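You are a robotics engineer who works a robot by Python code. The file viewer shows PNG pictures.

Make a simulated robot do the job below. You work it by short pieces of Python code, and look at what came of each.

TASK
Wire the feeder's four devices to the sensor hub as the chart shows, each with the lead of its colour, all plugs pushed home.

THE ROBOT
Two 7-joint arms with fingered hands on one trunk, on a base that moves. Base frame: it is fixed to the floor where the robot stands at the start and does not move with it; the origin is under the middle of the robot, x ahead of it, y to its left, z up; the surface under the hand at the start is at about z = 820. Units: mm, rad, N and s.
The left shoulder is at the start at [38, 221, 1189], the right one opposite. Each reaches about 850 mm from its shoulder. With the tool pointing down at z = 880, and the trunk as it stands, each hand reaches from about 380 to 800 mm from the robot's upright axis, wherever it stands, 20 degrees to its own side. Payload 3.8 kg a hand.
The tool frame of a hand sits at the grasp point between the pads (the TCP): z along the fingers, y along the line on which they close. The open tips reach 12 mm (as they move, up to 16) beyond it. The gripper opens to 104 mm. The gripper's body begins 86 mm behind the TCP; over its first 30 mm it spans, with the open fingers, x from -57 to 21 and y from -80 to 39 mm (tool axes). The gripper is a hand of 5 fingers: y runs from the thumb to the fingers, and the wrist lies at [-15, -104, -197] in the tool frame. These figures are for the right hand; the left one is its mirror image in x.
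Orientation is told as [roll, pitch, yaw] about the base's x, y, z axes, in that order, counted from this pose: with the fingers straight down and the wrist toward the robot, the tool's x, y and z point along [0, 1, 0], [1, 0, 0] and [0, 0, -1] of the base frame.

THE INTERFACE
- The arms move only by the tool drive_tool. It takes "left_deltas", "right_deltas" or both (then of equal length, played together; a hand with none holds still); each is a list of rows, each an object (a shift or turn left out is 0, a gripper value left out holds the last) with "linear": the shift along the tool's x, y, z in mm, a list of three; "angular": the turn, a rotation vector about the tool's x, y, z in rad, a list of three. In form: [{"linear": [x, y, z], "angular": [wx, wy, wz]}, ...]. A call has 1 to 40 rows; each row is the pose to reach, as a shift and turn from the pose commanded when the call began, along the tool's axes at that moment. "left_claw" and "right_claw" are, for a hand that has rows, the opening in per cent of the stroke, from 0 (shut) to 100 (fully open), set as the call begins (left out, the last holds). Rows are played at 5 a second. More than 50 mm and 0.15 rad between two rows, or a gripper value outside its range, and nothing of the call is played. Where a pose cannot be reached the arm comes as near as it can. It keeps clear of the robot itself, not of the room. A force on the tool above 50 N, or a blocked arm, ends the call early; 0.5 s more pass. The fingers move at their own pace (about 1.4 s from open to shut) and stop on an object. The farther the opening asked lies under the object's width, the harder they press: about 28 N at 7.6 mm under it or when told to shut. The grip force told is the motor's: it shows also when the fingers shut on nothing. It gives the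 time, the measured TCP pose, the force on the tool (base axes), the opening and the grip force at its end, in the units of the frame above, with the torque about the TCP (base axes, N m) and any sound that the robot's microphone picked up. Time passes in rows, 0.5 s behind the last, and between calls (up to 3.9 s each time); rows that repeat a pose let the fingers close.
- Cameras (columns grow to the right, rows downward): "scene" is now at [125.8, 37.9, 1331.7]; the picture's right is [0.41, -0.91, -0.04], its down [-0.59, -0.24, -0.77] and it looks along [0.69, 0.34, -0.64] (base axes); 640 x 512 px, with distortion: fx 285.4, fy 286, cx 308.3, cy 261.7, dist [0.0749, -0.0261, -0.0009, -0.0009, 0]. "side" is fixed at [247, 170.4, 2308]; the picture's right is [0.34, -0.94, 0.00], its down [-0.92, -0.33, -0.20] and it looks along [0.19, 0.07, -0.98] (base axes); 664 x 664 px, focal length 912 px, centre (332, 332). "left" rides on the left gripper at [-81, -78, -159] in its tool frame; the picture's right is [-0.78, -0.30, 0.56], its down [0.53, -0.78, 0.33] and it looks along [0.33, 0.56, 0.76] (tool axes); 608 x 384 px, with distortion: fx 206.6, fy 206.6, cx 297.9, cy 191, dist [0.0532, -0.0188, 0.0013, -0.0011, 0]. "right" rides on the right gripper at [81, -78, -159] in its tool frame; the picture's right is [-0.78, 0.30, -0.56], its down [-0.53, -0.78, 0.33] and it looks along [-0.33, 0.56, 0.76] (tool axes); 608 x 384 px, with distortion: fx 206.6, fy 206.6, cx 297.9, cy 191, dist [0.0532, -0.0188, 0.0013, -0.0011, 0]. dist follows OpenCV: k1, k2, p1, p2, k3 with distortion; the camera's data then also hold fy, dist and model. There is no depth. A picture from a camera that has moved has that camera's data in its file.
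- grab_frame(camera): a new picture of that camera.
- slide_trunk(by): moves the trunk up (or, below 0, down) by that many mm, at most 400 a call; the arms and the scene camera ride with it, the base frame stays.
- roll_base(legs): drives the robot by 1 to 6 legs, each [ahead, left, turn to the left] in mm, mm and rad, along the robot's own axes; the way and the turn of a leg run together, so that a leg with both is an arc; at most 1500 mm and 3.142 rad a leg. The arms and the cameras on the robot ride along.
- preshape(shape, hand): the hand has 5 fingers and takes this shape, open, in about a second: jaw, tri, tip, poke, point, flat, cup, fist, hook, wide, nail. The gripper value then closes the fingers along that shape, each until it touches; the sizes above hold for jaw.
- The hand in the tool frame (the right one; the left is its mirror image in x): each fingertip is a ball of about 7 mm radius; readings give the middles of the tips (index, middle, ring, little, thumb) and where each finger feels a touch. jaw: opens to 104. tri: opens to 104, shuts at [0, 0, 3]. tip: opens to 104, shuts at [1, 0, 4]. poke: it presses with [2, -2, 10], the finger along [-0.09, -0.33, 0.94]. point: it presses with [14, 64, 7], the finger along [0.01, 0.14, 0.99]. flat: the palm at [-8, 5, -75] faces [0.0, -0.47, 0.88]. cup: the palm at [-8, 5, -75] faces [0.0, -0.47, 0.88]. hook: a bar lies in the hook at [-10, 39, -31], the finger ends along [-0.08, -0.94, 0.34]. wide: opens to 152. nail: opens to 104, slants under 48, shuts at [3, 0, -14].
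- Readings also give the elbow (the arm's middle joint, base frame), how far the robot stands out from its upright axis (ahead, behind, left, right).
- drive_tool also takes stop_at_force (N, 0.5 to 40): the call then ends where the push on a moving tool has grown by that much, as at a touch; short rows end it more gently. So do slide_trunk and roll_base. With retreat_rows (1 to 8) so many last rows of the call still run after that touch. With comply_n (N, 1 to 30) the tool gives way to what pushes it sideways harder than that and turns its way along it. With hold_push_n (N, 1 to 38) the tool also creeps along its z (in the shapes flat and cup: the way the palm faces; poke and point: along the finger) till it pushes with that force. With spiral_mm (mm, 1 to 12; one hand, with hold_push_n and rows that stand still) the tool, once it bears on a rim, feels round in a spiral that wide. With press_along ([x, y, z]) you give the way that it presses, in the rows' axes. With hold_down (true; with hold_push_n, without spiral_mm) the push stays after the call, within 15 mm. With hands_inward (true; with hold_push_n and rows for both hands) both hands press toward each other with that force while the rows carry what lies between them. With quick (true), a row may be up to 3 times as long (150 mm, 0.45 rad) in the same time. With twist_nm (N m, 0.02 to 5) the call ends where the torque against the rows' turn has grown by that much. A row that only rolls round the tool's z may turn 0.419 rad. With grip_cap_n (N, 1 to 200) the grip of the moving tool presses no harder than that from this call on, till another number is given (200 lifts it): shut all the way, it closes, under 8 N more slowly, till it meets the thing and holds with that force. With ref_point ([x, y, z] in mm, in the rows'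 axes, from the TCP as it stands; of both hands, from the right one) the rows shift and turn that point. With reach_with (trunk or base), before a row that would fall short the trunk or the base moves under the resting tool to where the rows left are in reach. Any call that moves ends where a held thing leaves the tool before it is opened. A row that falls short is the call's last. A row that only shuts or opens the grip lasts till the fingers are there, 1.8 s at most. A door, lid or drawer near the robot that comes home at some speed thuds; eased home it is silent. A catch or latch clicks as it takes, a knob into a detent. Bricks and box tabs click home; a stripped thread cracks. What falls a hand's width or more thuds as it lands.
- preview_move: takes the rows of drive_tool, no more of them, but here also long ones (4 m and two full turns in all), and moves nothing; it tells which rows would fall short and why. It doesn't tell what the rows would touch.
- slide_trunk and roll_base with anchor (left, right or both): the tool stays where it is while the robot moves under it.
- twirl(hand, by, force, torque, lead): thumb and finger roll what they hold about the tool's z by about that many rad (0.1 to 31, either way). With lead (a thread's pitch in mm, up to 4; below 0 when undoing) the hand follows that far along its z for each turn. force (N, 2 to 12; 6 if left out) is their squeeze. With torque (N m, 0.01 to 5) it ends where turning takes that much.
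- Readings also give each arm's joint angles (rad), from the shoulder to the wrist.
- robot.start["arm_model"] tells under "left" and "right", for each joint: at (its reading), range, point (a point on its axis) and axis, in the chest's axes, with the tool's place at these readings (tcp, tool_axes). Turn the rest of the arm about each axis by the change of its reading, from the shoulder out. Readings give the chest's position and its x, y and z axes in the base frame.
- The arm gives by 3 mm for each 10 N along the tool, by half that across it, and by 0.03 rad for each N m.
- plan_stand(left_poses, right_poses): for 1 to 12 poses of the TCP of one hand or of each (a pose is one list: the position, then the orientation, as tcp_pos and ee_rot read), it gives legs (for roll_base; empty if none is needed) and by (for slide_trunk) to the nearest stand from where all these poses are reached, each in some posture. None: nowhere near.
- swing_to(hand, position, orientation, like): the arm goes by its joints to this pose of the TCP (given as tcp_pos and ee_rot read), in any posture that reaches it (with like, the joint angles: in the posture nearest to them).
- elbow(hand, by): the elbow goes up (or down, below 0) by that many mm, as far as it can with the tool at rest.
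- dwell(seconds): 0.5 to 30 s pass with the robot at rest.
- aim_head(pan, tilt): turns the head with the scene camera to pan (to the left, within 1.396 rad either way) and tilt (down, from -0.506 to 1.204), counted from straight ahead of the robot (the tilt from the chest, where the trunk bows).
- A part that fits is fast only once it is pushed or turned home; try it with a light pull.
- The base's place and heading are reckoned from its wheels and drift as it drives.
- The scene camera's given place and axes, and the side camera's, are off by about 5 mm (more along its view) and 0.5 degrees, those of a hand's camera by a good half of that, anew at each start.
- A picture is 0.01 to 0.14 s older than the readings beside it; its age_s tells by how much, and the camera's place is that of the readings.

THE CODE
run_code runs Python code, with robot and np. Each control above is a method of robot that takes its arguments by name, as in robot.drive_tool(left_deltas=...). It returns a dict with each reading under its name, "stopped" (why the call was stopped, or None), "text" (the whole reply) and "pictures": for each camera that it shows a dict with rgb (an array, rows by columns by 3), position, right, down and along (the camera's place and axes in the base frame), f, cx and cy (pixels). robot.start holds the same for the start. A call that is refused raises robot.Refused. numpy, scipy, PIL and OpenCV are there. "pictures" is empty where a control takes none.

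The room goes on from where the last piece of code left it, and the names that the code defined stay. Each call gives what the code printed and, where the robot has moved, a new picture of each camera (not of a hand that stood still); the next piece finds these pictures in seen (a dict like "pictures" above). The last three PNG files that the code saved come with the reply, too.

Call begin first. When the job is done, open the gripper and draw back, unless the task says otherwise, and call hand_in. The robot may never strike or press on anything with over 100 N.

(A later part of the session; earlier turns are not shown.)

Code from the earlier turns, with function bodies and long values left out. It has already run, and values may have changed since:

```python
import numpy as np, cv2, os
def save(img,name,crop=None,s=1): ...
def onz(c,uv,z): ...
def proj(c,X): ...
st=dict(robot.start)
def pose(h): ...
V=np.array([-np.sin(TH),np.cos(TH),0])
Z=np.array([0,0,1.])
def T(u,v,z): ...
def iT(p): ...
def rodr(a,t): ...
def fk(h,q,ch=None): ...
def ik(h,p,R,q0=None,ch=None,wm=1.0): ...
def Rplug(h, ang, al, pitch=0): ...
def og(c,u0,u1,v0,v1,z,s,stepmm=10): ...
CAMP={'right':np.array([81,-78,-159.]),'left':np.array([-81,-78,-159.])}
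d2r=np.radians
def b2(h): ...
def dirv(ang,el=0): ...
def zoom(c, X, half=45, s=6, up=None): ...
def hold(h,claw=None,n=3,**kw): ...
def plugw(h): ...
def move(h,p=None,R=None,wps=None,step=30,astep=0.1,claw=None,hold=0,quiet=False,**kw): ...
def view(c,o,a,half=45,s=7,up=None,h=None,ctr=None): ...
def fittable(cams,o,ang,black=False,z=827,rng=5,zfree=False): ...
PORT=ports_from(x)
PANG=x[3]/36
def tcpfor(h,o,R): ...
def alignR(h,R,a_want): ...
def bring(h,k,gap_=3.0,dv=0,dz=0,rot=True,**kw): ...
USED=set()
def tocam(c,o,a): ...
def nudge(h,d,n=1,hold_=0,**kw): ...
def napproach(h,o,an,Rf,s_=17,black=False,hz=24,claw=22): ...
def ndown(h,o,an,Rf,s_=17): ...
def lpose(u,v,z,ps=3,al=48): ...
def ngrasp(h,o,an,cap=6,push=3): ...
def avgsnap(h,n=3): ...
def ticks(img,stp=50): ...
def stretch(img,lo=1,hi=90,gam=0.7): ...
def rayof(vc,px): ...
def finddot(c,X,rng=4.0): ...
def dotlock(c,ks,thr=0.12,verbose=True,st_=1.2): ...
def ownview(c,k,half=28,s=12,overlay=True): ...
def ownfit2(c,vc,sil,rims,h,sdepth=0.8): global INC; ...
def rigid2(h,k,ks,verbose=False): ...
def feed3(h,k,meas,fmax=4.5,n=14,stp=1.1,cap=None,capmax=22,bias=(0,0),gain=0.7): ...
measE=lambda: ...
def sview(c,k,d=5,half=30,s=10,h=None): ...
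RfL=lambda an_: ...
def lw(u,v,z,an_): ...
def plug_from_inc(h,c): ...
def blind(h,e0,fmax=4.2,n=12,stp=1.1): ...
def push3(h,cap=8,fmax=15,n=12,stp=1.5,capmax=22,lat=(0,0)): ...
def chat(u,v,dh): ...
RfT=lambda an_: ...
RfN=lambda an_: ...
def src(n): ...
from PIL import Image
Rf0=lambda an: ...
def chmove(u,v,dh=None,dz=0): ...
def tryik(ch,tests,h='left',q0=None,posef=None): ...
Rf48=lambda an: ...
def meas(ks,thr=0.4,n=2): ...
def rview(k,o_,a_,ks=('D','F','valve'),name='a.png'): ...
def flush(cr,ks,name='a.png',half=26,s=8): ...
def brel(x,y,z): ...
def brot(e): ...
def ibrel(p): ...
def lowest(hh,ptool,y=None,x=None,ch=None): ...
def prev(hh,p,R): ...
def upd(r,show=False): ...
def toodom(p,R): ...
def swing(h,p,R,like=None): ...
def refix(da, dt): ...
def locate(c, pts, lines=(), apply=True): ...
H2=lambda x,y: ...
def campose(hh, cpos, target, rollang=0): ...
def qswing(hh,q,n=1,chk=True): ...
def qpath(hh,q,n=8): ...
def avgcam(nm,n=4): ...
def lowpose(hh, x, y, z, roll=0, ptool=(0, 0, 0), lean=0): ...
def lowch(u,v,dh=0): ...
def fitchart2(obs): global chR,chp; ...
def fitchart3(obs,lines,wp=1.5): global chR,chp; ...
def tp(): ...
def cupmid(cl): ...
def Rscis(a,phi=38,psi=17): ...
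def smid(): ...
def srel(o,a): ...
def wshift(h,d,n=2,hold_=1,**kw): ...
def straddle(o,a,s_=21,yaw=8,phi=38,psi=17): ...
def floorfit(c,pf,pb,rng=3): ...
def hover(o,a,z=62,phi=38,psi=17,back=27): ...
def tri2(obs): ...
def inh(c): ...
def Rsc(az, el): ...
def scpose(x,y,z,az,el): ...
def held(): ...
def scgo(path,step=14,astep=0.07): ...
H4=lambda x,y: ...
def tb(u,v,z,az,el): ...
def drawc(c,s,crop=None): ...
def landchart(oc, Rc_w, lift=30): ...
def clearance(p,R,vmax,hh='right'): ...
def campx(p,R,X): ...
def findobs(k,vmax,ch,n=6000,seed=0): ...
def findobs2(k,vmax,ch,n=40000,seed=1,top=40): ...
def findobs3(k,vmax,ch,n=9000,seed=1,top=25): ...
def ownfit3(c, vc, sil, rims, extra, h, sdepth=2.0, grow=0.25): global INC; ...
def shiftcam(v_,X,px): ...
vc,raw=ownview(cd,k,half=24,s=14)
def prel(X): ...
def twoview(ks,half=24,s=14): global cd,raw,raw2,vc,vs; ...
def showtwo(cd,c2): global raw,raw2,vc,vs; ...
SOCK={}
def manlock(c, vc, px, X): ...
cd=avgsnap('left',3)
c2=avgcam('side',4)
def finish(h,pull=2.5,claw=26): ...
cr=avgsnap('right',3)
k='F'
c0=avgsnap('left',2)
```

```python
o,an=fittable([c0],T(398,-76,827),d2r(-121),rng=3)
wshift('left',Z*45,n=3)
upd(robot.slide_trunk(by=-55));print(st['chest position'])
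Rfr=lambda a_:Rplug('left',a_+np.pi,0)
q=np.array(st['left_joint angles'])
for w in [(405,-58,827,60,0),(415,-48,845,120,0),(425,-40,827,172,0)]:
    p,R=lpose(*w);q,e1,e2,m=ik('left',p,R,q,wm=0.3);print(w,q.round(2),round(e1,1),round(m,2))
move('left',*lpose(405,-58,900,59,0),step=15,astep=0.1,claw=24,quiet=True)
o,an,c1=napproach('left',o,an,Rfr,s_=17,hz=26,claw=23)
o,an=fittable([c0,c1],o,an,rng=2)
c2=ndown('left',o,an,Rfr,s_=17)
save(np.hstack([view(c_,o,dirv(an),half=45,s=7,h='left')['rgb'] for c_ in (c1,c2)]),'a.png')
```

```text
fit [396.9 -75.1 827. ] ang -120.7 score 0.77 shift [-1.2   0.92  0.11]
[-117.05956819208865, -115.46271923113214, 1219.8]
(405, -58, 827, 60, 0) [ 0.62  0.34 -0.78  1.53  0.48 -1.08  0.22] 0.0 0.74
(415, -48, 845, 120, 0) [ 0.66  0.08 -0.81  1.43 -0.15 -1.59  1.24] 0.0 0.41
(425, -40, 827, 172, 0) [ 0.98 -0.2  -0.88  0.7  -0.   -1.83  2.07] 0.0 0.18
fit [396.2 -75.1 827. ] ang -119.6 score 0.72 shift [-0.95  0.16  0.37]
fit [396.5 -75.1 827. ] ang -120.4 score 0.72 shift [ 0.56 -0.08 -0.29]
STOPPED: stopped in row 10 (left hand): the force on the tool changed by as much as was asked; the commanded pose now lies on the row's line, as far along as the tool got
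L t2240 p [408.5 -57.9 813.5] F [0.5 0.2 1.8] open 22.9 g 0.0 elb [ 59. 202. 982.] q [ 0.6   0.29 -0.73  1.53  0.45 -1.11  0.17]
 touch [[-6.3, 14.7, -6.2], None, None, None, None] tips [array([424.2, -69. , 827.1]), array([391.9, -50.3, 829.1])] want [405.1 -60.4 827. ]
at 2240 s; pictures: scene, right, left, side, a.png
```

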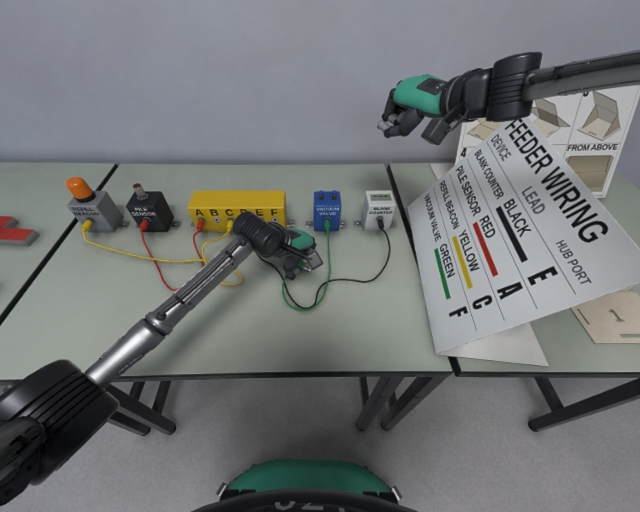

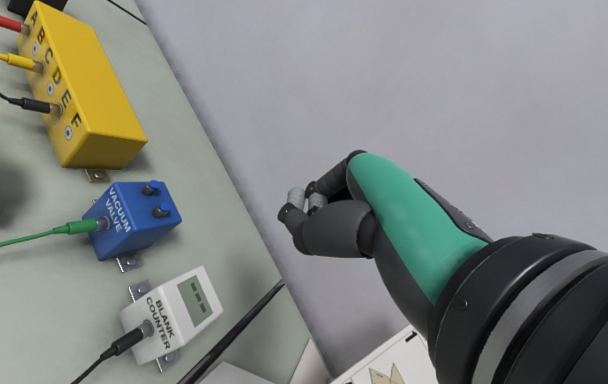

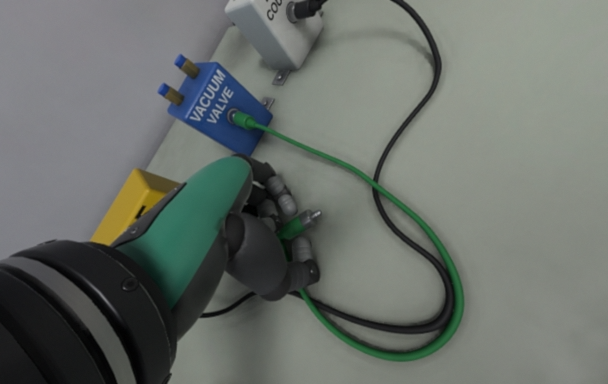

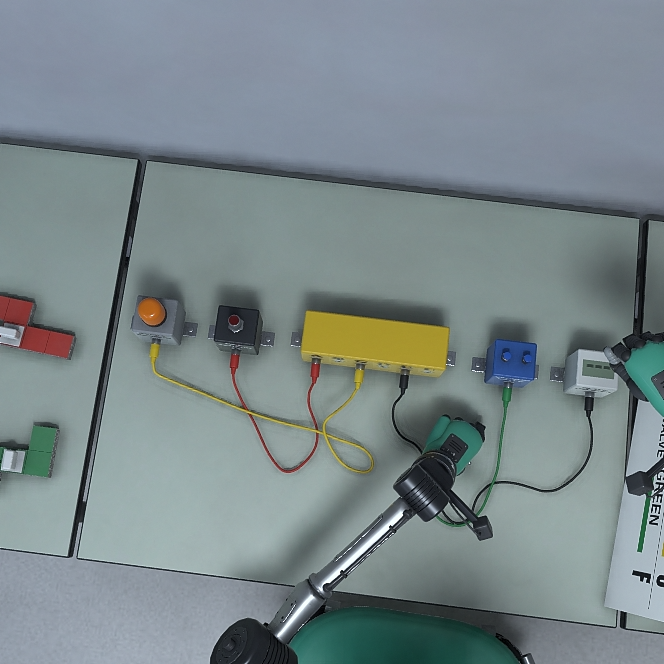

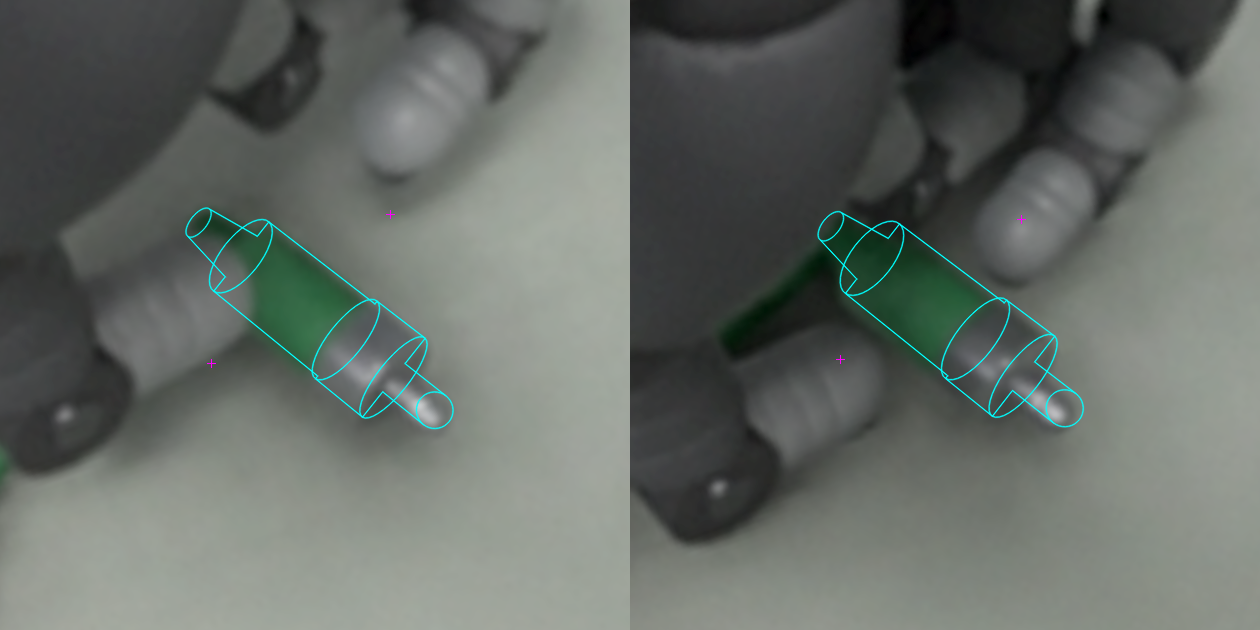

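```python
ngrasp('left',o,an,cap=11)
p,R=pose('left');move('left',p+Z*16,R,step=4,quiet=True)
move('left',wps=[lpose(412,-50,845,110,0),lpose(422,-38,843,176,0)],step=10,astep=0.1,hold=1)
c1=avgsnap('left',2)
r=move('left',*lpose(422,-38,824,176,0),step=1.5,stop_at_force=2.0)
hold('left',n=6)
oP,aP=plugw('left');print(iT(oP),iT(aP))
hold('left',claw=22,n=6)
c2=avgsnap('left',2)
an=np.arctan2(iT(aP)[1],iT(aP)[0]);oP[2]=827
o,an=fittable([c2],oP,an,rng=5)
save(view(c2,o,dirv(an),half=55,s=7,h='left')['rgb'],'a.png')
```

```text
grasp s=17.2 open 10.5 g 11.2 [[-4.2, 7.6, -13.2], None, None, None, [-1.9, -6.8, -16.0]] [[-2.8, 11.2, -14.9], [-1.8, -13.0, -16.2]] [array([415.4, -66.8, 828.2]), array([395. , -53.7, 829.5])]
L t2248 p [418.5 -38.5 827.9] F [-0.   0.9 -0.5] open 8.3 g 11.2 elb [ 140.   65. 1064.] q [ 1.02 -0.16 -0.96  0.75  0.13 -1.91  2.15]
STOPPED: stopped in row 13 (left hand): the force on the tool changed by as much as was asked; the commanded pose now lies on the row's line, as far along as the tool got
L t2251 p [420.4 -37.2 813.8] F [ 0.3 -0.5  0.7] open 8.3 g 11.1 elb [ 155.   69. 1088.] q [ 1.15 -0.14 -1.31  0.67  0.53 -1.81  2.28]
[439.81 -39.5  829.53] [ 1.   -0.07 -0.  ]
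fit [440.9 -42.9 827. ] ang -13.5 score 0.82 shift [ 1.52 -0.89 -3.35]
at 2254 s; pictures: scene, left, side, a.png
```

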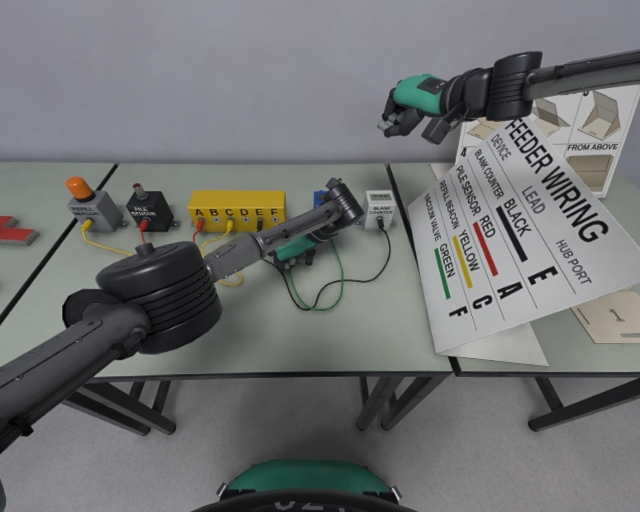

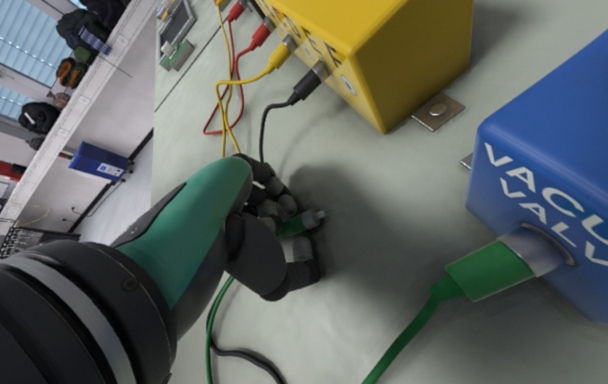

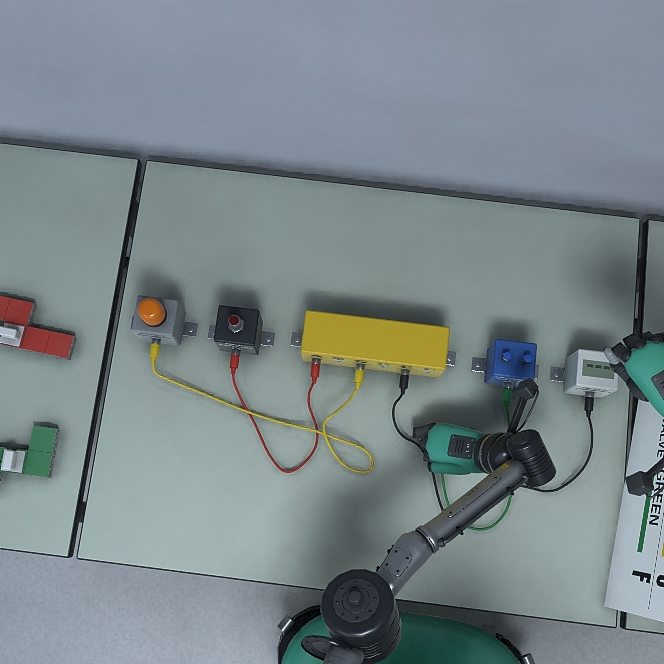

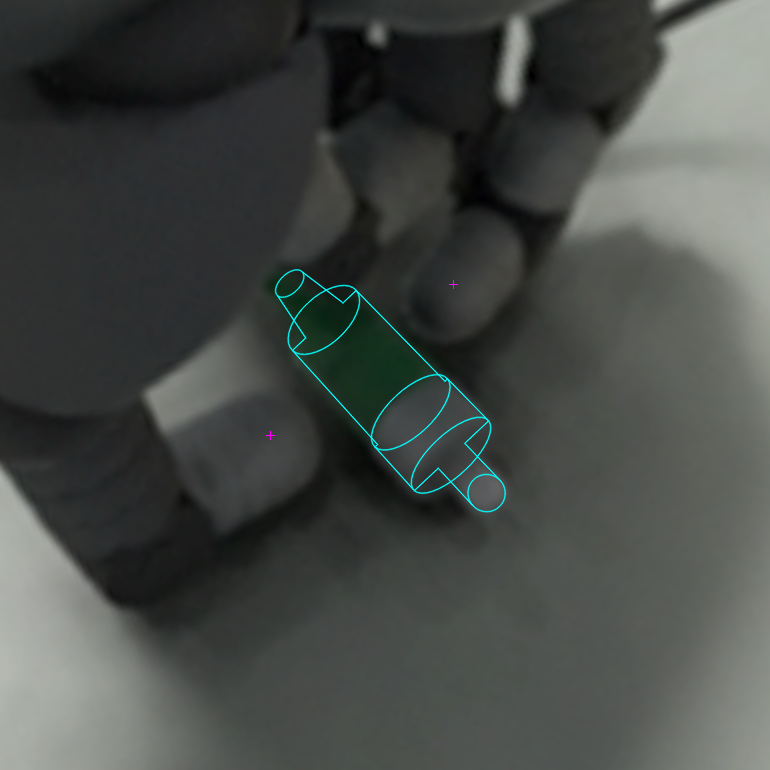

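```python
move('left',*lpose(421,-38,860,176,0),step=6,quiet=True)
move('left',wps=[lpose(410,-30,895,120,0),lpose(410,-25,910,50,0),lpose(415,-25,920,-10,12)],step=15,astep=0.13,claw=55,hold=2)
c0=avgsnap('left',2);o,an=fittable([c0],o,an,rng=6)
save(og(c0,330,530,-150,80,826,4),'b.png')
save(view(c0,o,dirv(an),half=45,s=7)['rgb'],'a.png')
```

```text
L t2262 p [421.2 -25.1 908.5] F [-0.   0.6 -0.5] open 56.9 g 0.0 elb [ 149.  275. 1154.] q [ 1.39  0.59 -1.5   1.31  1.92 -0.98 -1.29]
fit [442.4 -43.8 827. ] ang -14.7 score 0.81 shift [ 1.56 -0.56 -0.44]
at 2262 s; pictures: scene, left, side, b.png, a.png
```

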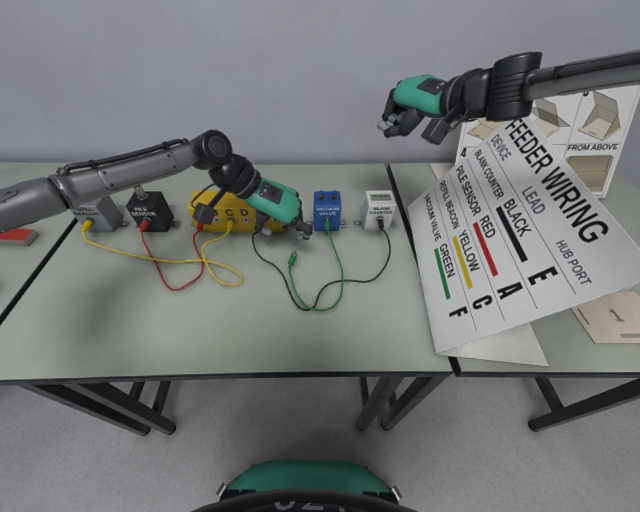

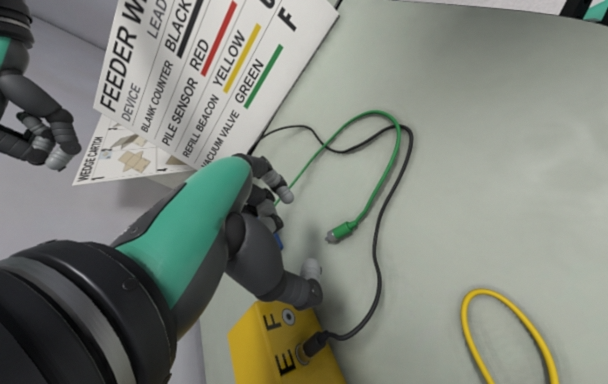

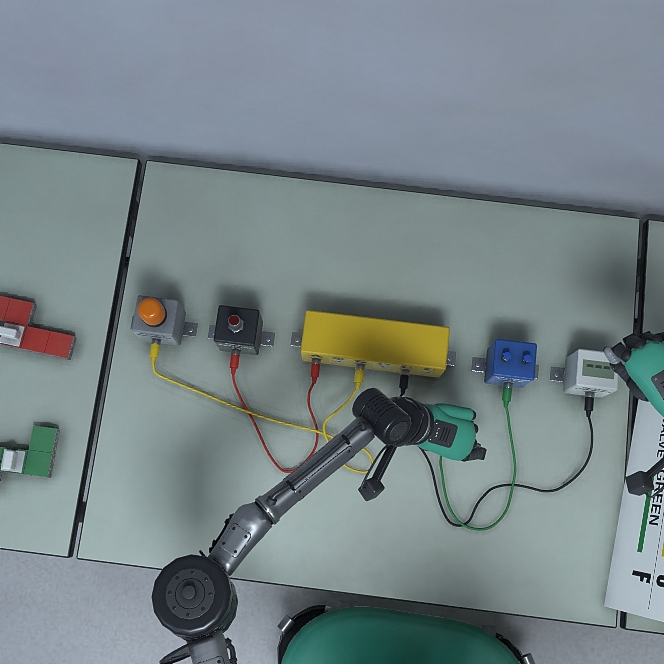

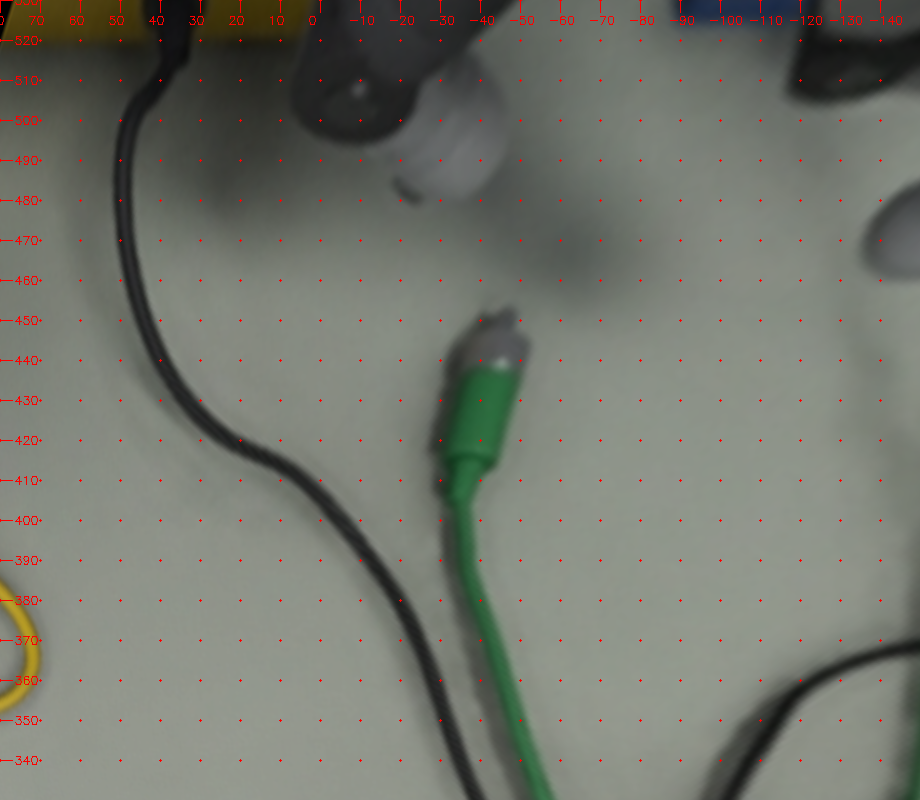

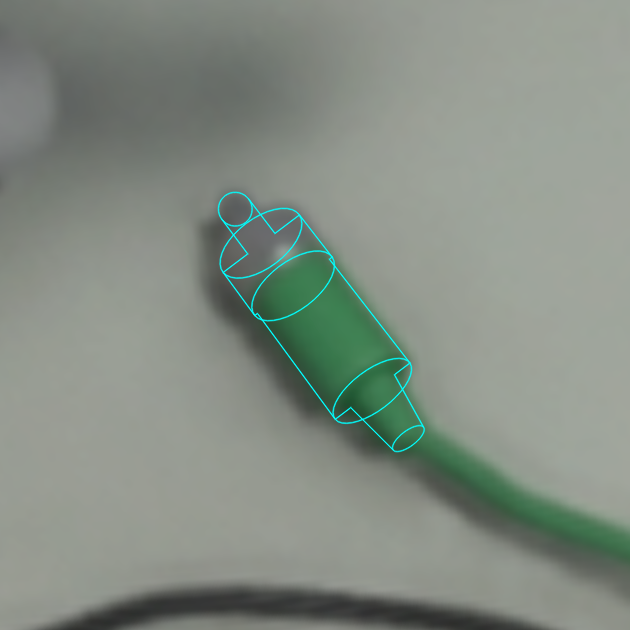

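```python
move('left',*lpose(421,-38,895,np.degrees(an),48),step=15,astep=0.1,claw=22,quiet=True)
o0,an0=o.copy(),an
o,an,c1=napproach('left',o,an,Rf48,s_=22,hz=26,claw=22)
o,an=fittable([c0,c0,c1],o0,an0,rng=2)
c2=ndown('left',o,an,Rf48,s_=22)
c3=avgcam('side',3);vs=zoom(c3,o-dirv(an)*15-V*20,45,7);vs['rgb']=stretch(vs['rgb'],0.5,99.5,0.8)
save(np.hstack([view(c2,o,dirv(an),half=45,s=7,h='left')['rgb'],ticks(vs['rgb'])]),'a.png')
```

```text
fit [443.9 -43.  827. ] ang -13.0 score 0.68 shift [1.4  0.3  0.59]
fit [442.7 -43.7 827. ] ang -15.1 score 0.76 shift [ 0.25  0.11 -0.11]
STOPPED: stopped in row 9 (left hand): the force on the tool changed by as much as was asked; the commanded pose now lies on the row's line, as far along as the tool got
L t2269 p [434.  -41.2 820.2] F [ 0.2 -0.6  1.4] open 22.7 g 0.1 elb [  97.  297. 1077.] q [ 1.01  0.69 -1.42  1.47  1.77 -0.35 -1.85]
 touch [[-5.8, 15.3, -5.5], None, None, None, [-7.8, -14.3, -7.6]] tips [array([418.3, -56.4, 826.7]), array([426.9, -19.6, 828.9])] want [421.4 -38.  827. ]
at 2269 s; pictures: scene, left, side, a.png
```

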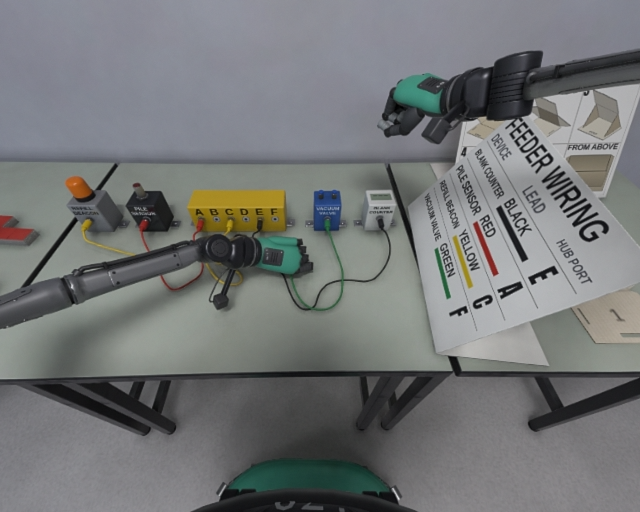

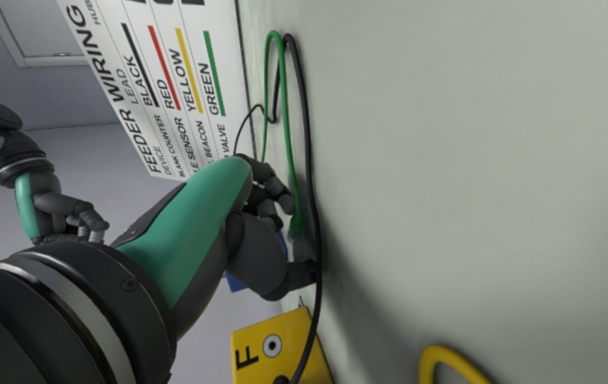

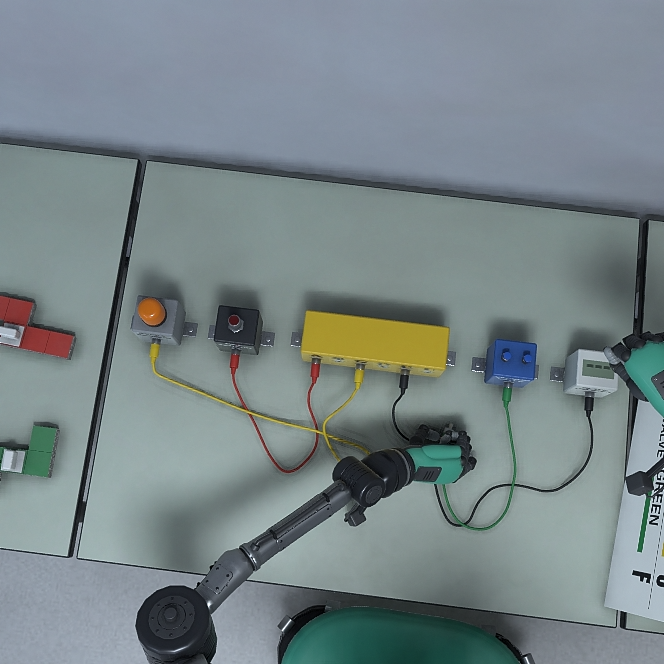

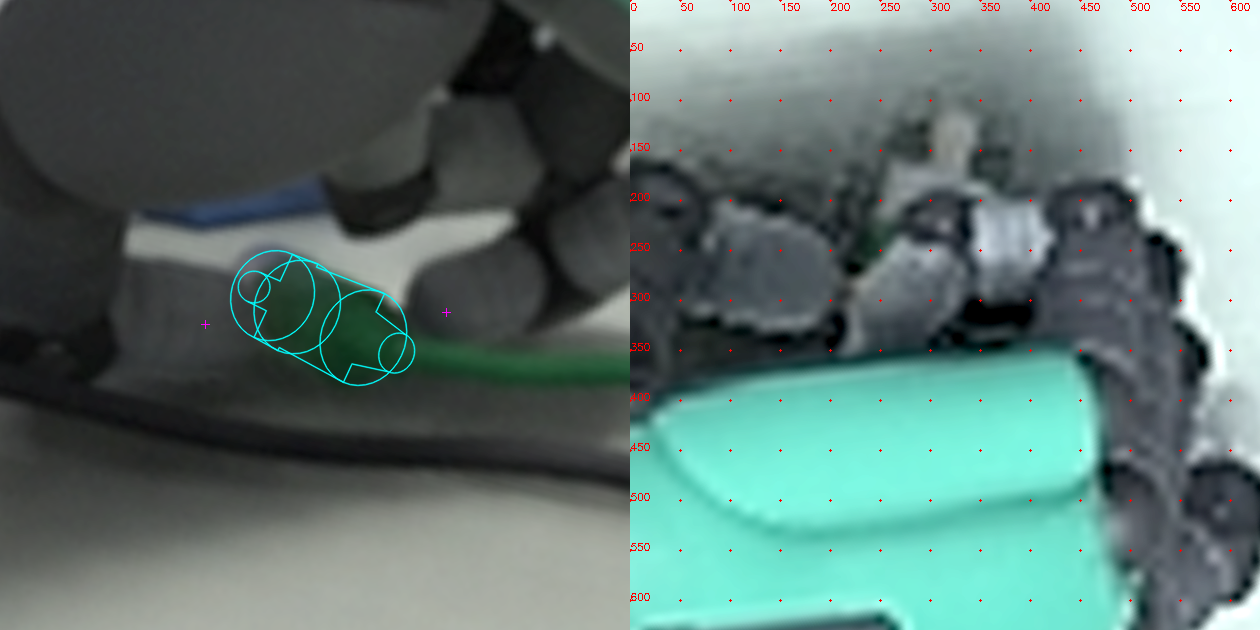

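```python
wshift('left',Z*1.5,n=1,hold_=0);wshift('left',-dirv(an)*2,n=1);wshift('left',-Z*4,n=4,hold_=0,stop_at_force=2.0)
ngrasp('left',o,an,cap=12)
p,R=pose('left');move('left',p+Z*22,R,step=5,quiet=True)
R2=rodr(dirv(PANG),d2r(32))@alignR('left',R,dirv(PANG))
q,e1,e2,m=ik('left',tcpfor('left',PORT['F'],R2),R2,wm=0.3);print(q.round(2),e1,m)
move('left',tcpfor('left',T(455,-25,862),R2),R2,step=8,astep=0.06,quiet=True)
bring('left',k,24,dv=0,dz=-2);hold('left',n=3);b2('left')
cd,c2=twoview(['F','D','B'])
INC=tocam(cd,*plugw('left'));showtwo(cd,c2)
```

```text
STOPPED: stopped in row 4 (left hand): the force on the tool changed by as much as was asked; the commanded pose now lies on the row's line, as far along as the tool got
grasp s=24.2 open 9.7 g 11.3 [[-2.8, 5.8, -9.9], None, None, None, [-1.2, -8.2, -12.6]] [[-4.2, 11.1, -14.4], [-2.7, -13.0, -15.0]] [array([416.2, -47.7, 827.8]), array([423.1, -24.6, 829.5])]
[ 1.21  0.49 -1.46  1.36  0.75 -0.83 -0.95] 0.0009528013507853052 0.8961098790137246
L t2280 p [478.9  11.5 856.2] F [-0.   0.6 -0.5] open 8.9 g 5.4 elb [ 137.  266. 1109.] q [ 1.23  0.57 -1.54  1.52  0.7  -0.85 -0.81]
left dots {'F': 1.27, 'D': 1.09, 'B': 1.25} [ 0.1  2.4 -0.6] res 0.22
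tip [-22.6   -1.03  -2.58] [ 0.16 -0.  ]
at 2280 s; pictures: scene, left, side, a.png, b.png
```

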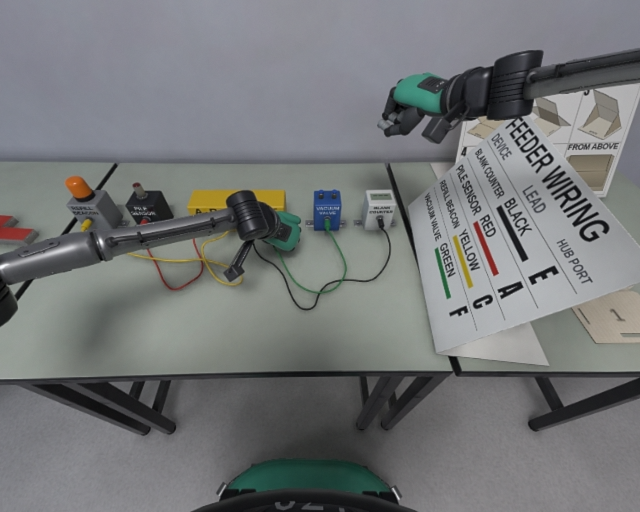

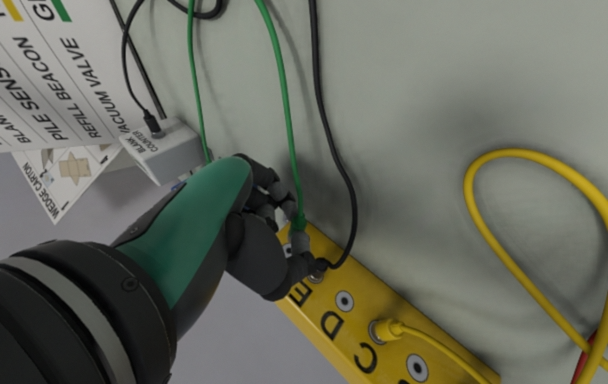

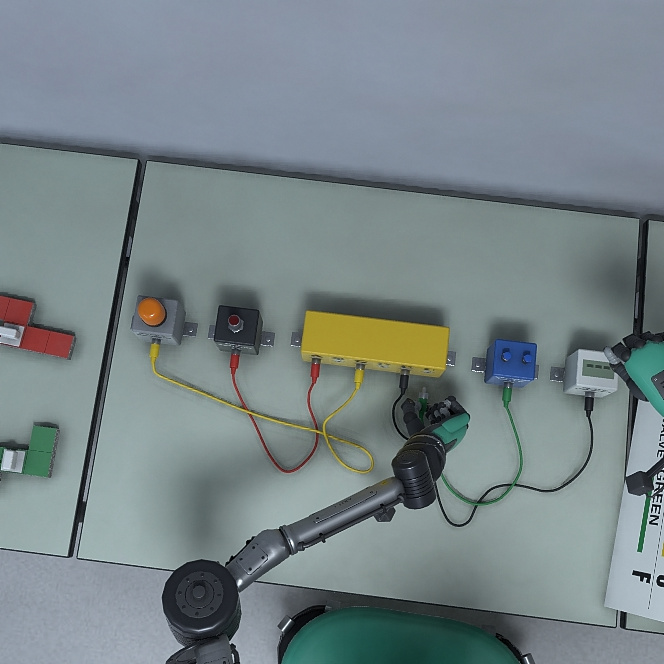

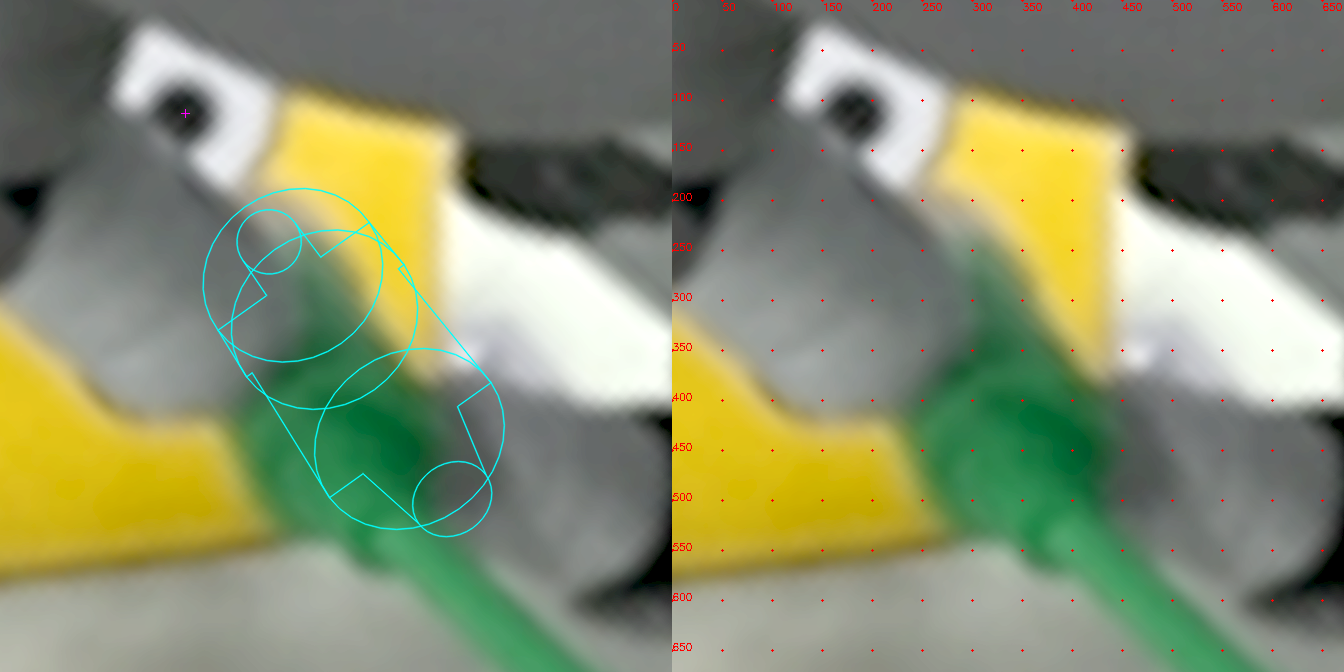

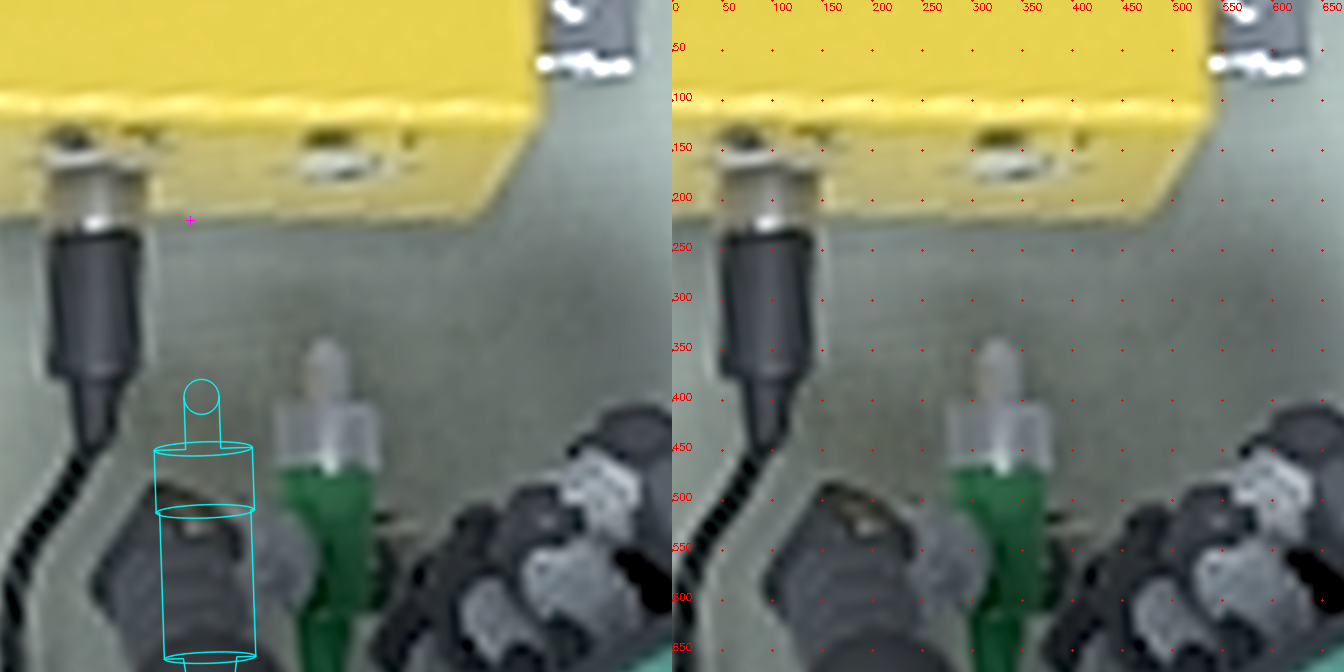

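```python
SOCK[k]=proj(c2,onz(vs,(347,167),865));vs2=shiftcam(vs,PORT[k],(347,167))
o_,a_=ownfit3(cd,vc,[(338,256),(368,300),(400,346),(228,440),(254,495)],[((310,538),-30,6.5),((436,450),-30,6.5),((300,226),-9,6.5),((290,186),0,7)],[(vs2,(326,357),7.5,0.4),(vs2,(327,406),0,0.4),(vs2,(329,468),-9,0.5),(vs2,(328,613),-30,0.6)],'left',sdepth=4)
plug_from_inc('left',cd);showtwo(cd,c2);im0=np.hstack([np.array(Image.open(f))[:,:672] for f in ('a.png','b.png')])
bring('left',k,9,dz=0);hold('left',n=3);b2('left');print(st.get('left_touch'))
cd,c2=twoview(['F','D','B']);showtwo(cd,c2);save(im0,'c.png')
```

```text
x [-1.88  5.06  1.57] [-0.6  1.2] res [-0.5 -0.1 -0.1 -0.4 -0.2  0.3  0.1  0.2  0.1 -0.  -0.4 -0.  -0.  -0.1  0.1  0.2  0.2]
inhand [10.9 -6.2  2.6] [ 0.68 -0.    0.73] s 21.8 off [-0.8 -4.9  0.8]
tip [-24.32   3.82  -0.44] [-0.41  1.23]
L t2282 p [493.6   9.1 858.2] F [-0.1  0.3  0.2] open 8.9 g 5.0 elb [ 145.  256. 1111.] q [ 1.25  0.52 -1.53  1.43  0.77 -0.84 -0.87]
[[-3.3, 6.7, -12.2], None, None, None, [-2.7, -8.0, -14.2]]
left dots {'F': 0.46, 'D': 1.04, 'B': 1.33} [ 1.4  2.6 -1.5] res 0.51
tip [-8.73 -0.03 -0.32] [-0.09  0.05]
at 2282 s; pictures: scene, left, side, a.png, b.png, c.png
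```

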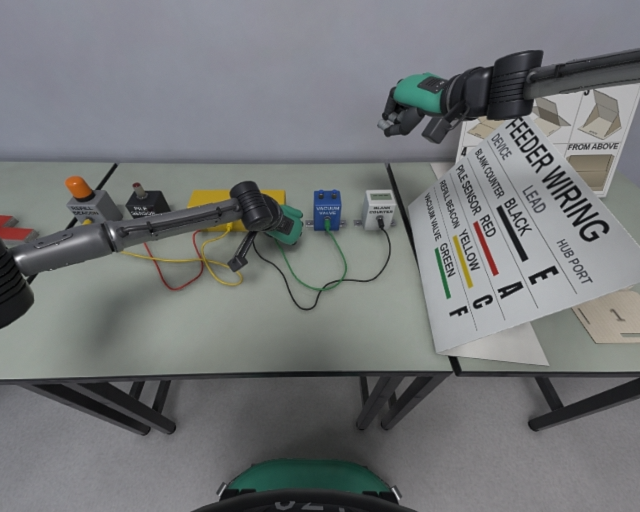

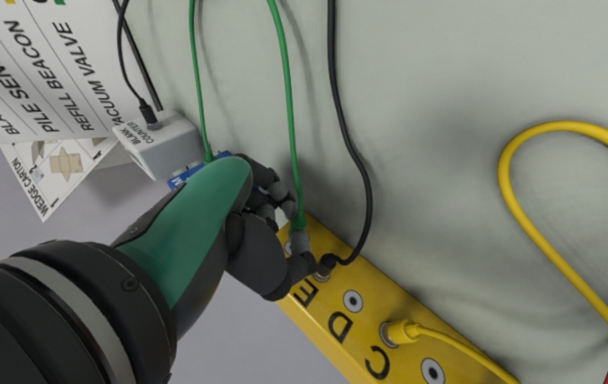

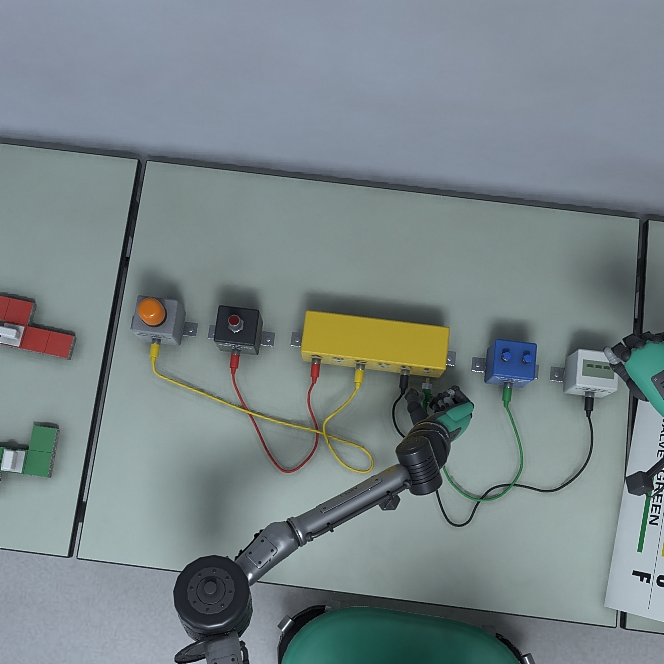

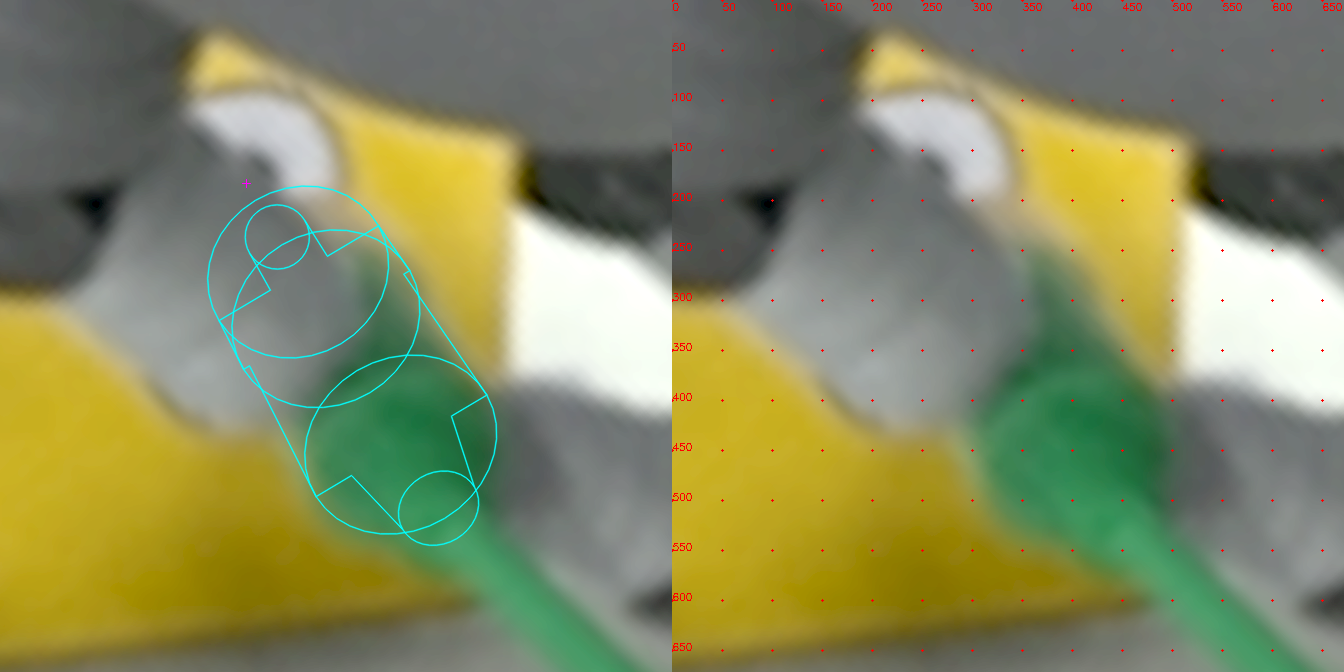

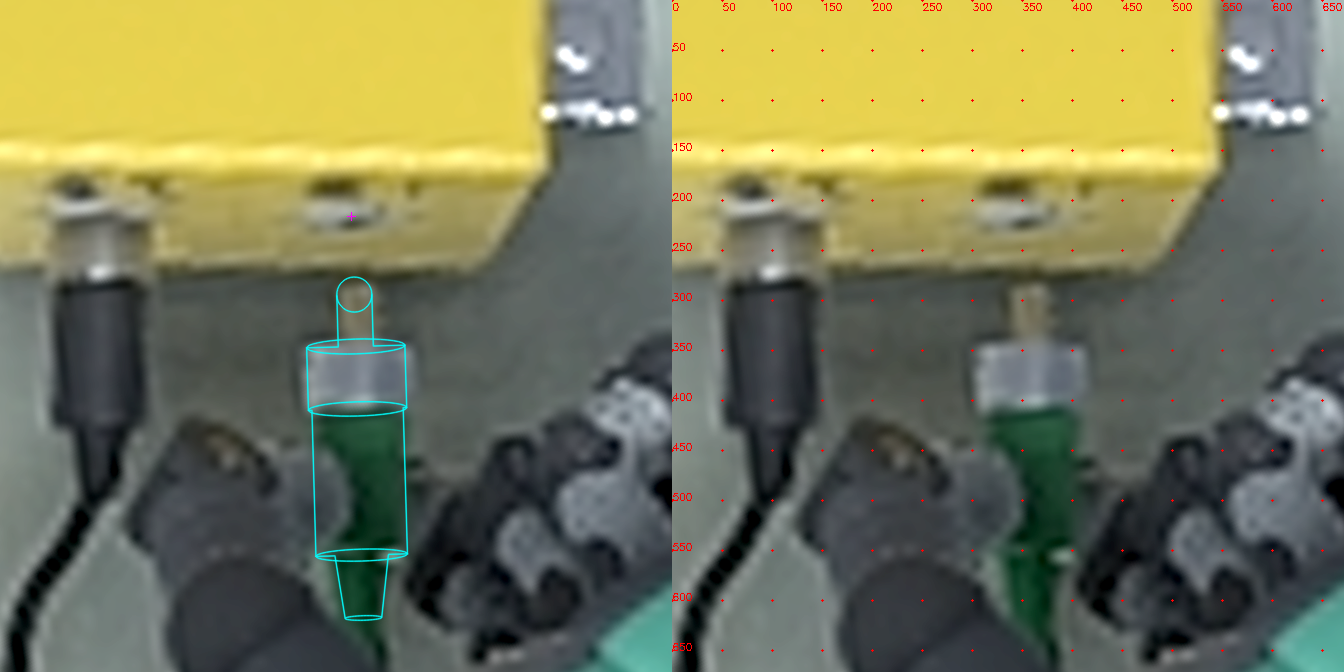

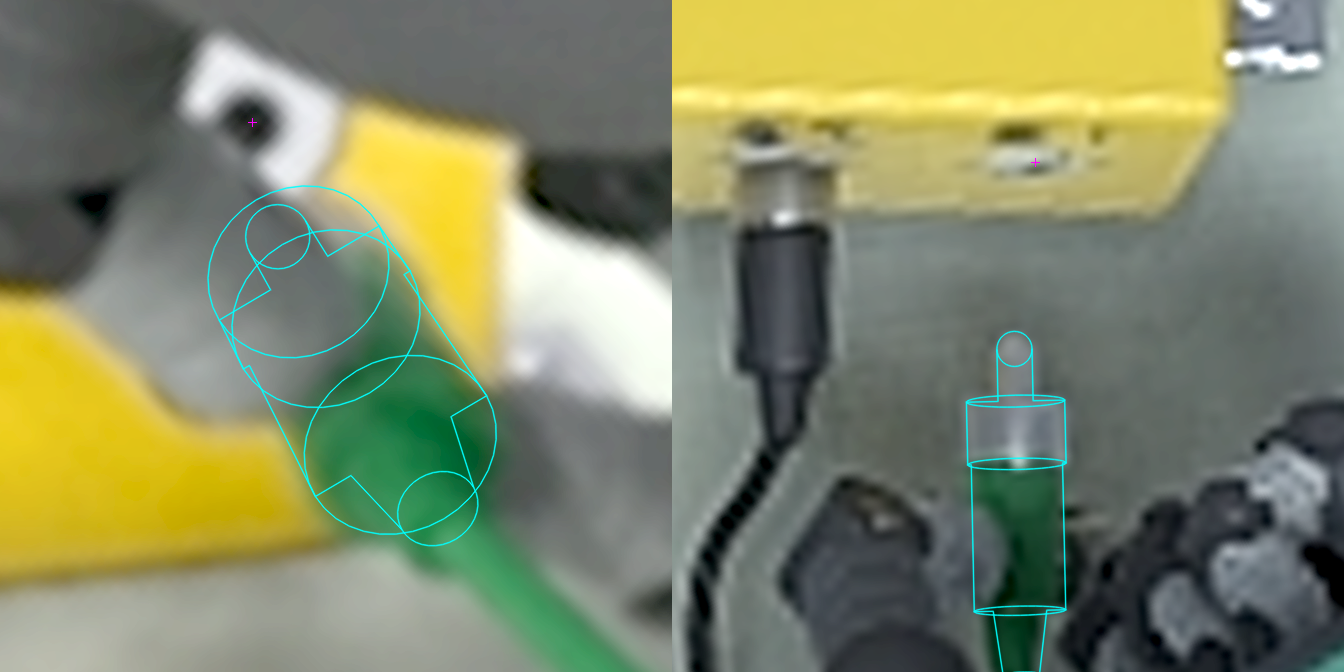

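```python
nudge('left',(5.7,0.3,0.6),3,2)
d,F=blind('left',-3.0,3.6)
print(d,F)
cd,c2=twoview(['D','B']);showtwo(cd,c2)
```

```text
t2283 p [500.5   9.3 857.4] F [-0.2  0.1 -0.3] open 8.9 g 5.5 [[-2.8, 6.4, -11.7], None, None, None, [-2.6, -8.1, -14.4]]
  t2284 p [499.8  10.8 857.6] F [-0.2  0.2 -0.1] open 8.9 g 5.4 [[-3.3, 5.7, -12.3], None, None, None, [-3.0, -8.6, -14.5]]
  t2285 p [501.3   8.1 857.7] F [-0.  -0.1 -0.4] open 8.9 g 5.3 [[-2.9, 5.8, -12.7], None, None, None, [-3.0, -7.9, -13.9]]
  t2285 p [501.6   9.6 858.4] F [ 0.   0.4 -0.6] open 9.0 g 5.1 [[-3.2, 6.1, -12.8], None, None, None, [-1.2, -7.5, -12.8]]
  t2286 p [503.9   8.6 857.5] F [-1.1  0.6  0.6] open 9.0 g 5.5 [[-3.8, 6.4, -13.1], None, None, None, [-2.3, -7.9, -12.7]]
  t2287 p [504.4   9.4 858.9] F [-1.9  0.4 -0. ] open 9.4 g 5.4 [[-2.2, 5.8, -12.2], None, None, None, [-2.3, -7.6, -13.6]]
   contact at about 1.6
  t2288 p [505.4  10.3 858.4] F [-2.1  0.3 -0. ] open 9.5 g 12.4 [[-0.8, 4.9, -11.1], None, None, None, [-2.2, -8.0, -11.0]]
  t2289 p [506.2   9.  858.7] F [-2.8 -0.1  0.1] open 9.3 g 11.5 [[-1.7, 6.7, -10.9], None, None, None, [-1.3, -8.3, -11.9]]
  t2290 p [506.6   9.1 859.6] F [-4.   0.2 -0.1] open 9.3 g 12.3 [[-1.9, 5.3, -11.5], None, None, None, [-2.0, -7.8, -11.1]]
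3.7881303854442696 [-4.02  0.15 -0.11]
left dots {'D': 1.02, 'B': 1.31} [-0.5  1.5 -0.7] res 0.06
tip [ 3.43 -0.18  1.41] [-0.15 -0.02]
at 2290 s; pictures: scene, left, side, a.png, b.png
```

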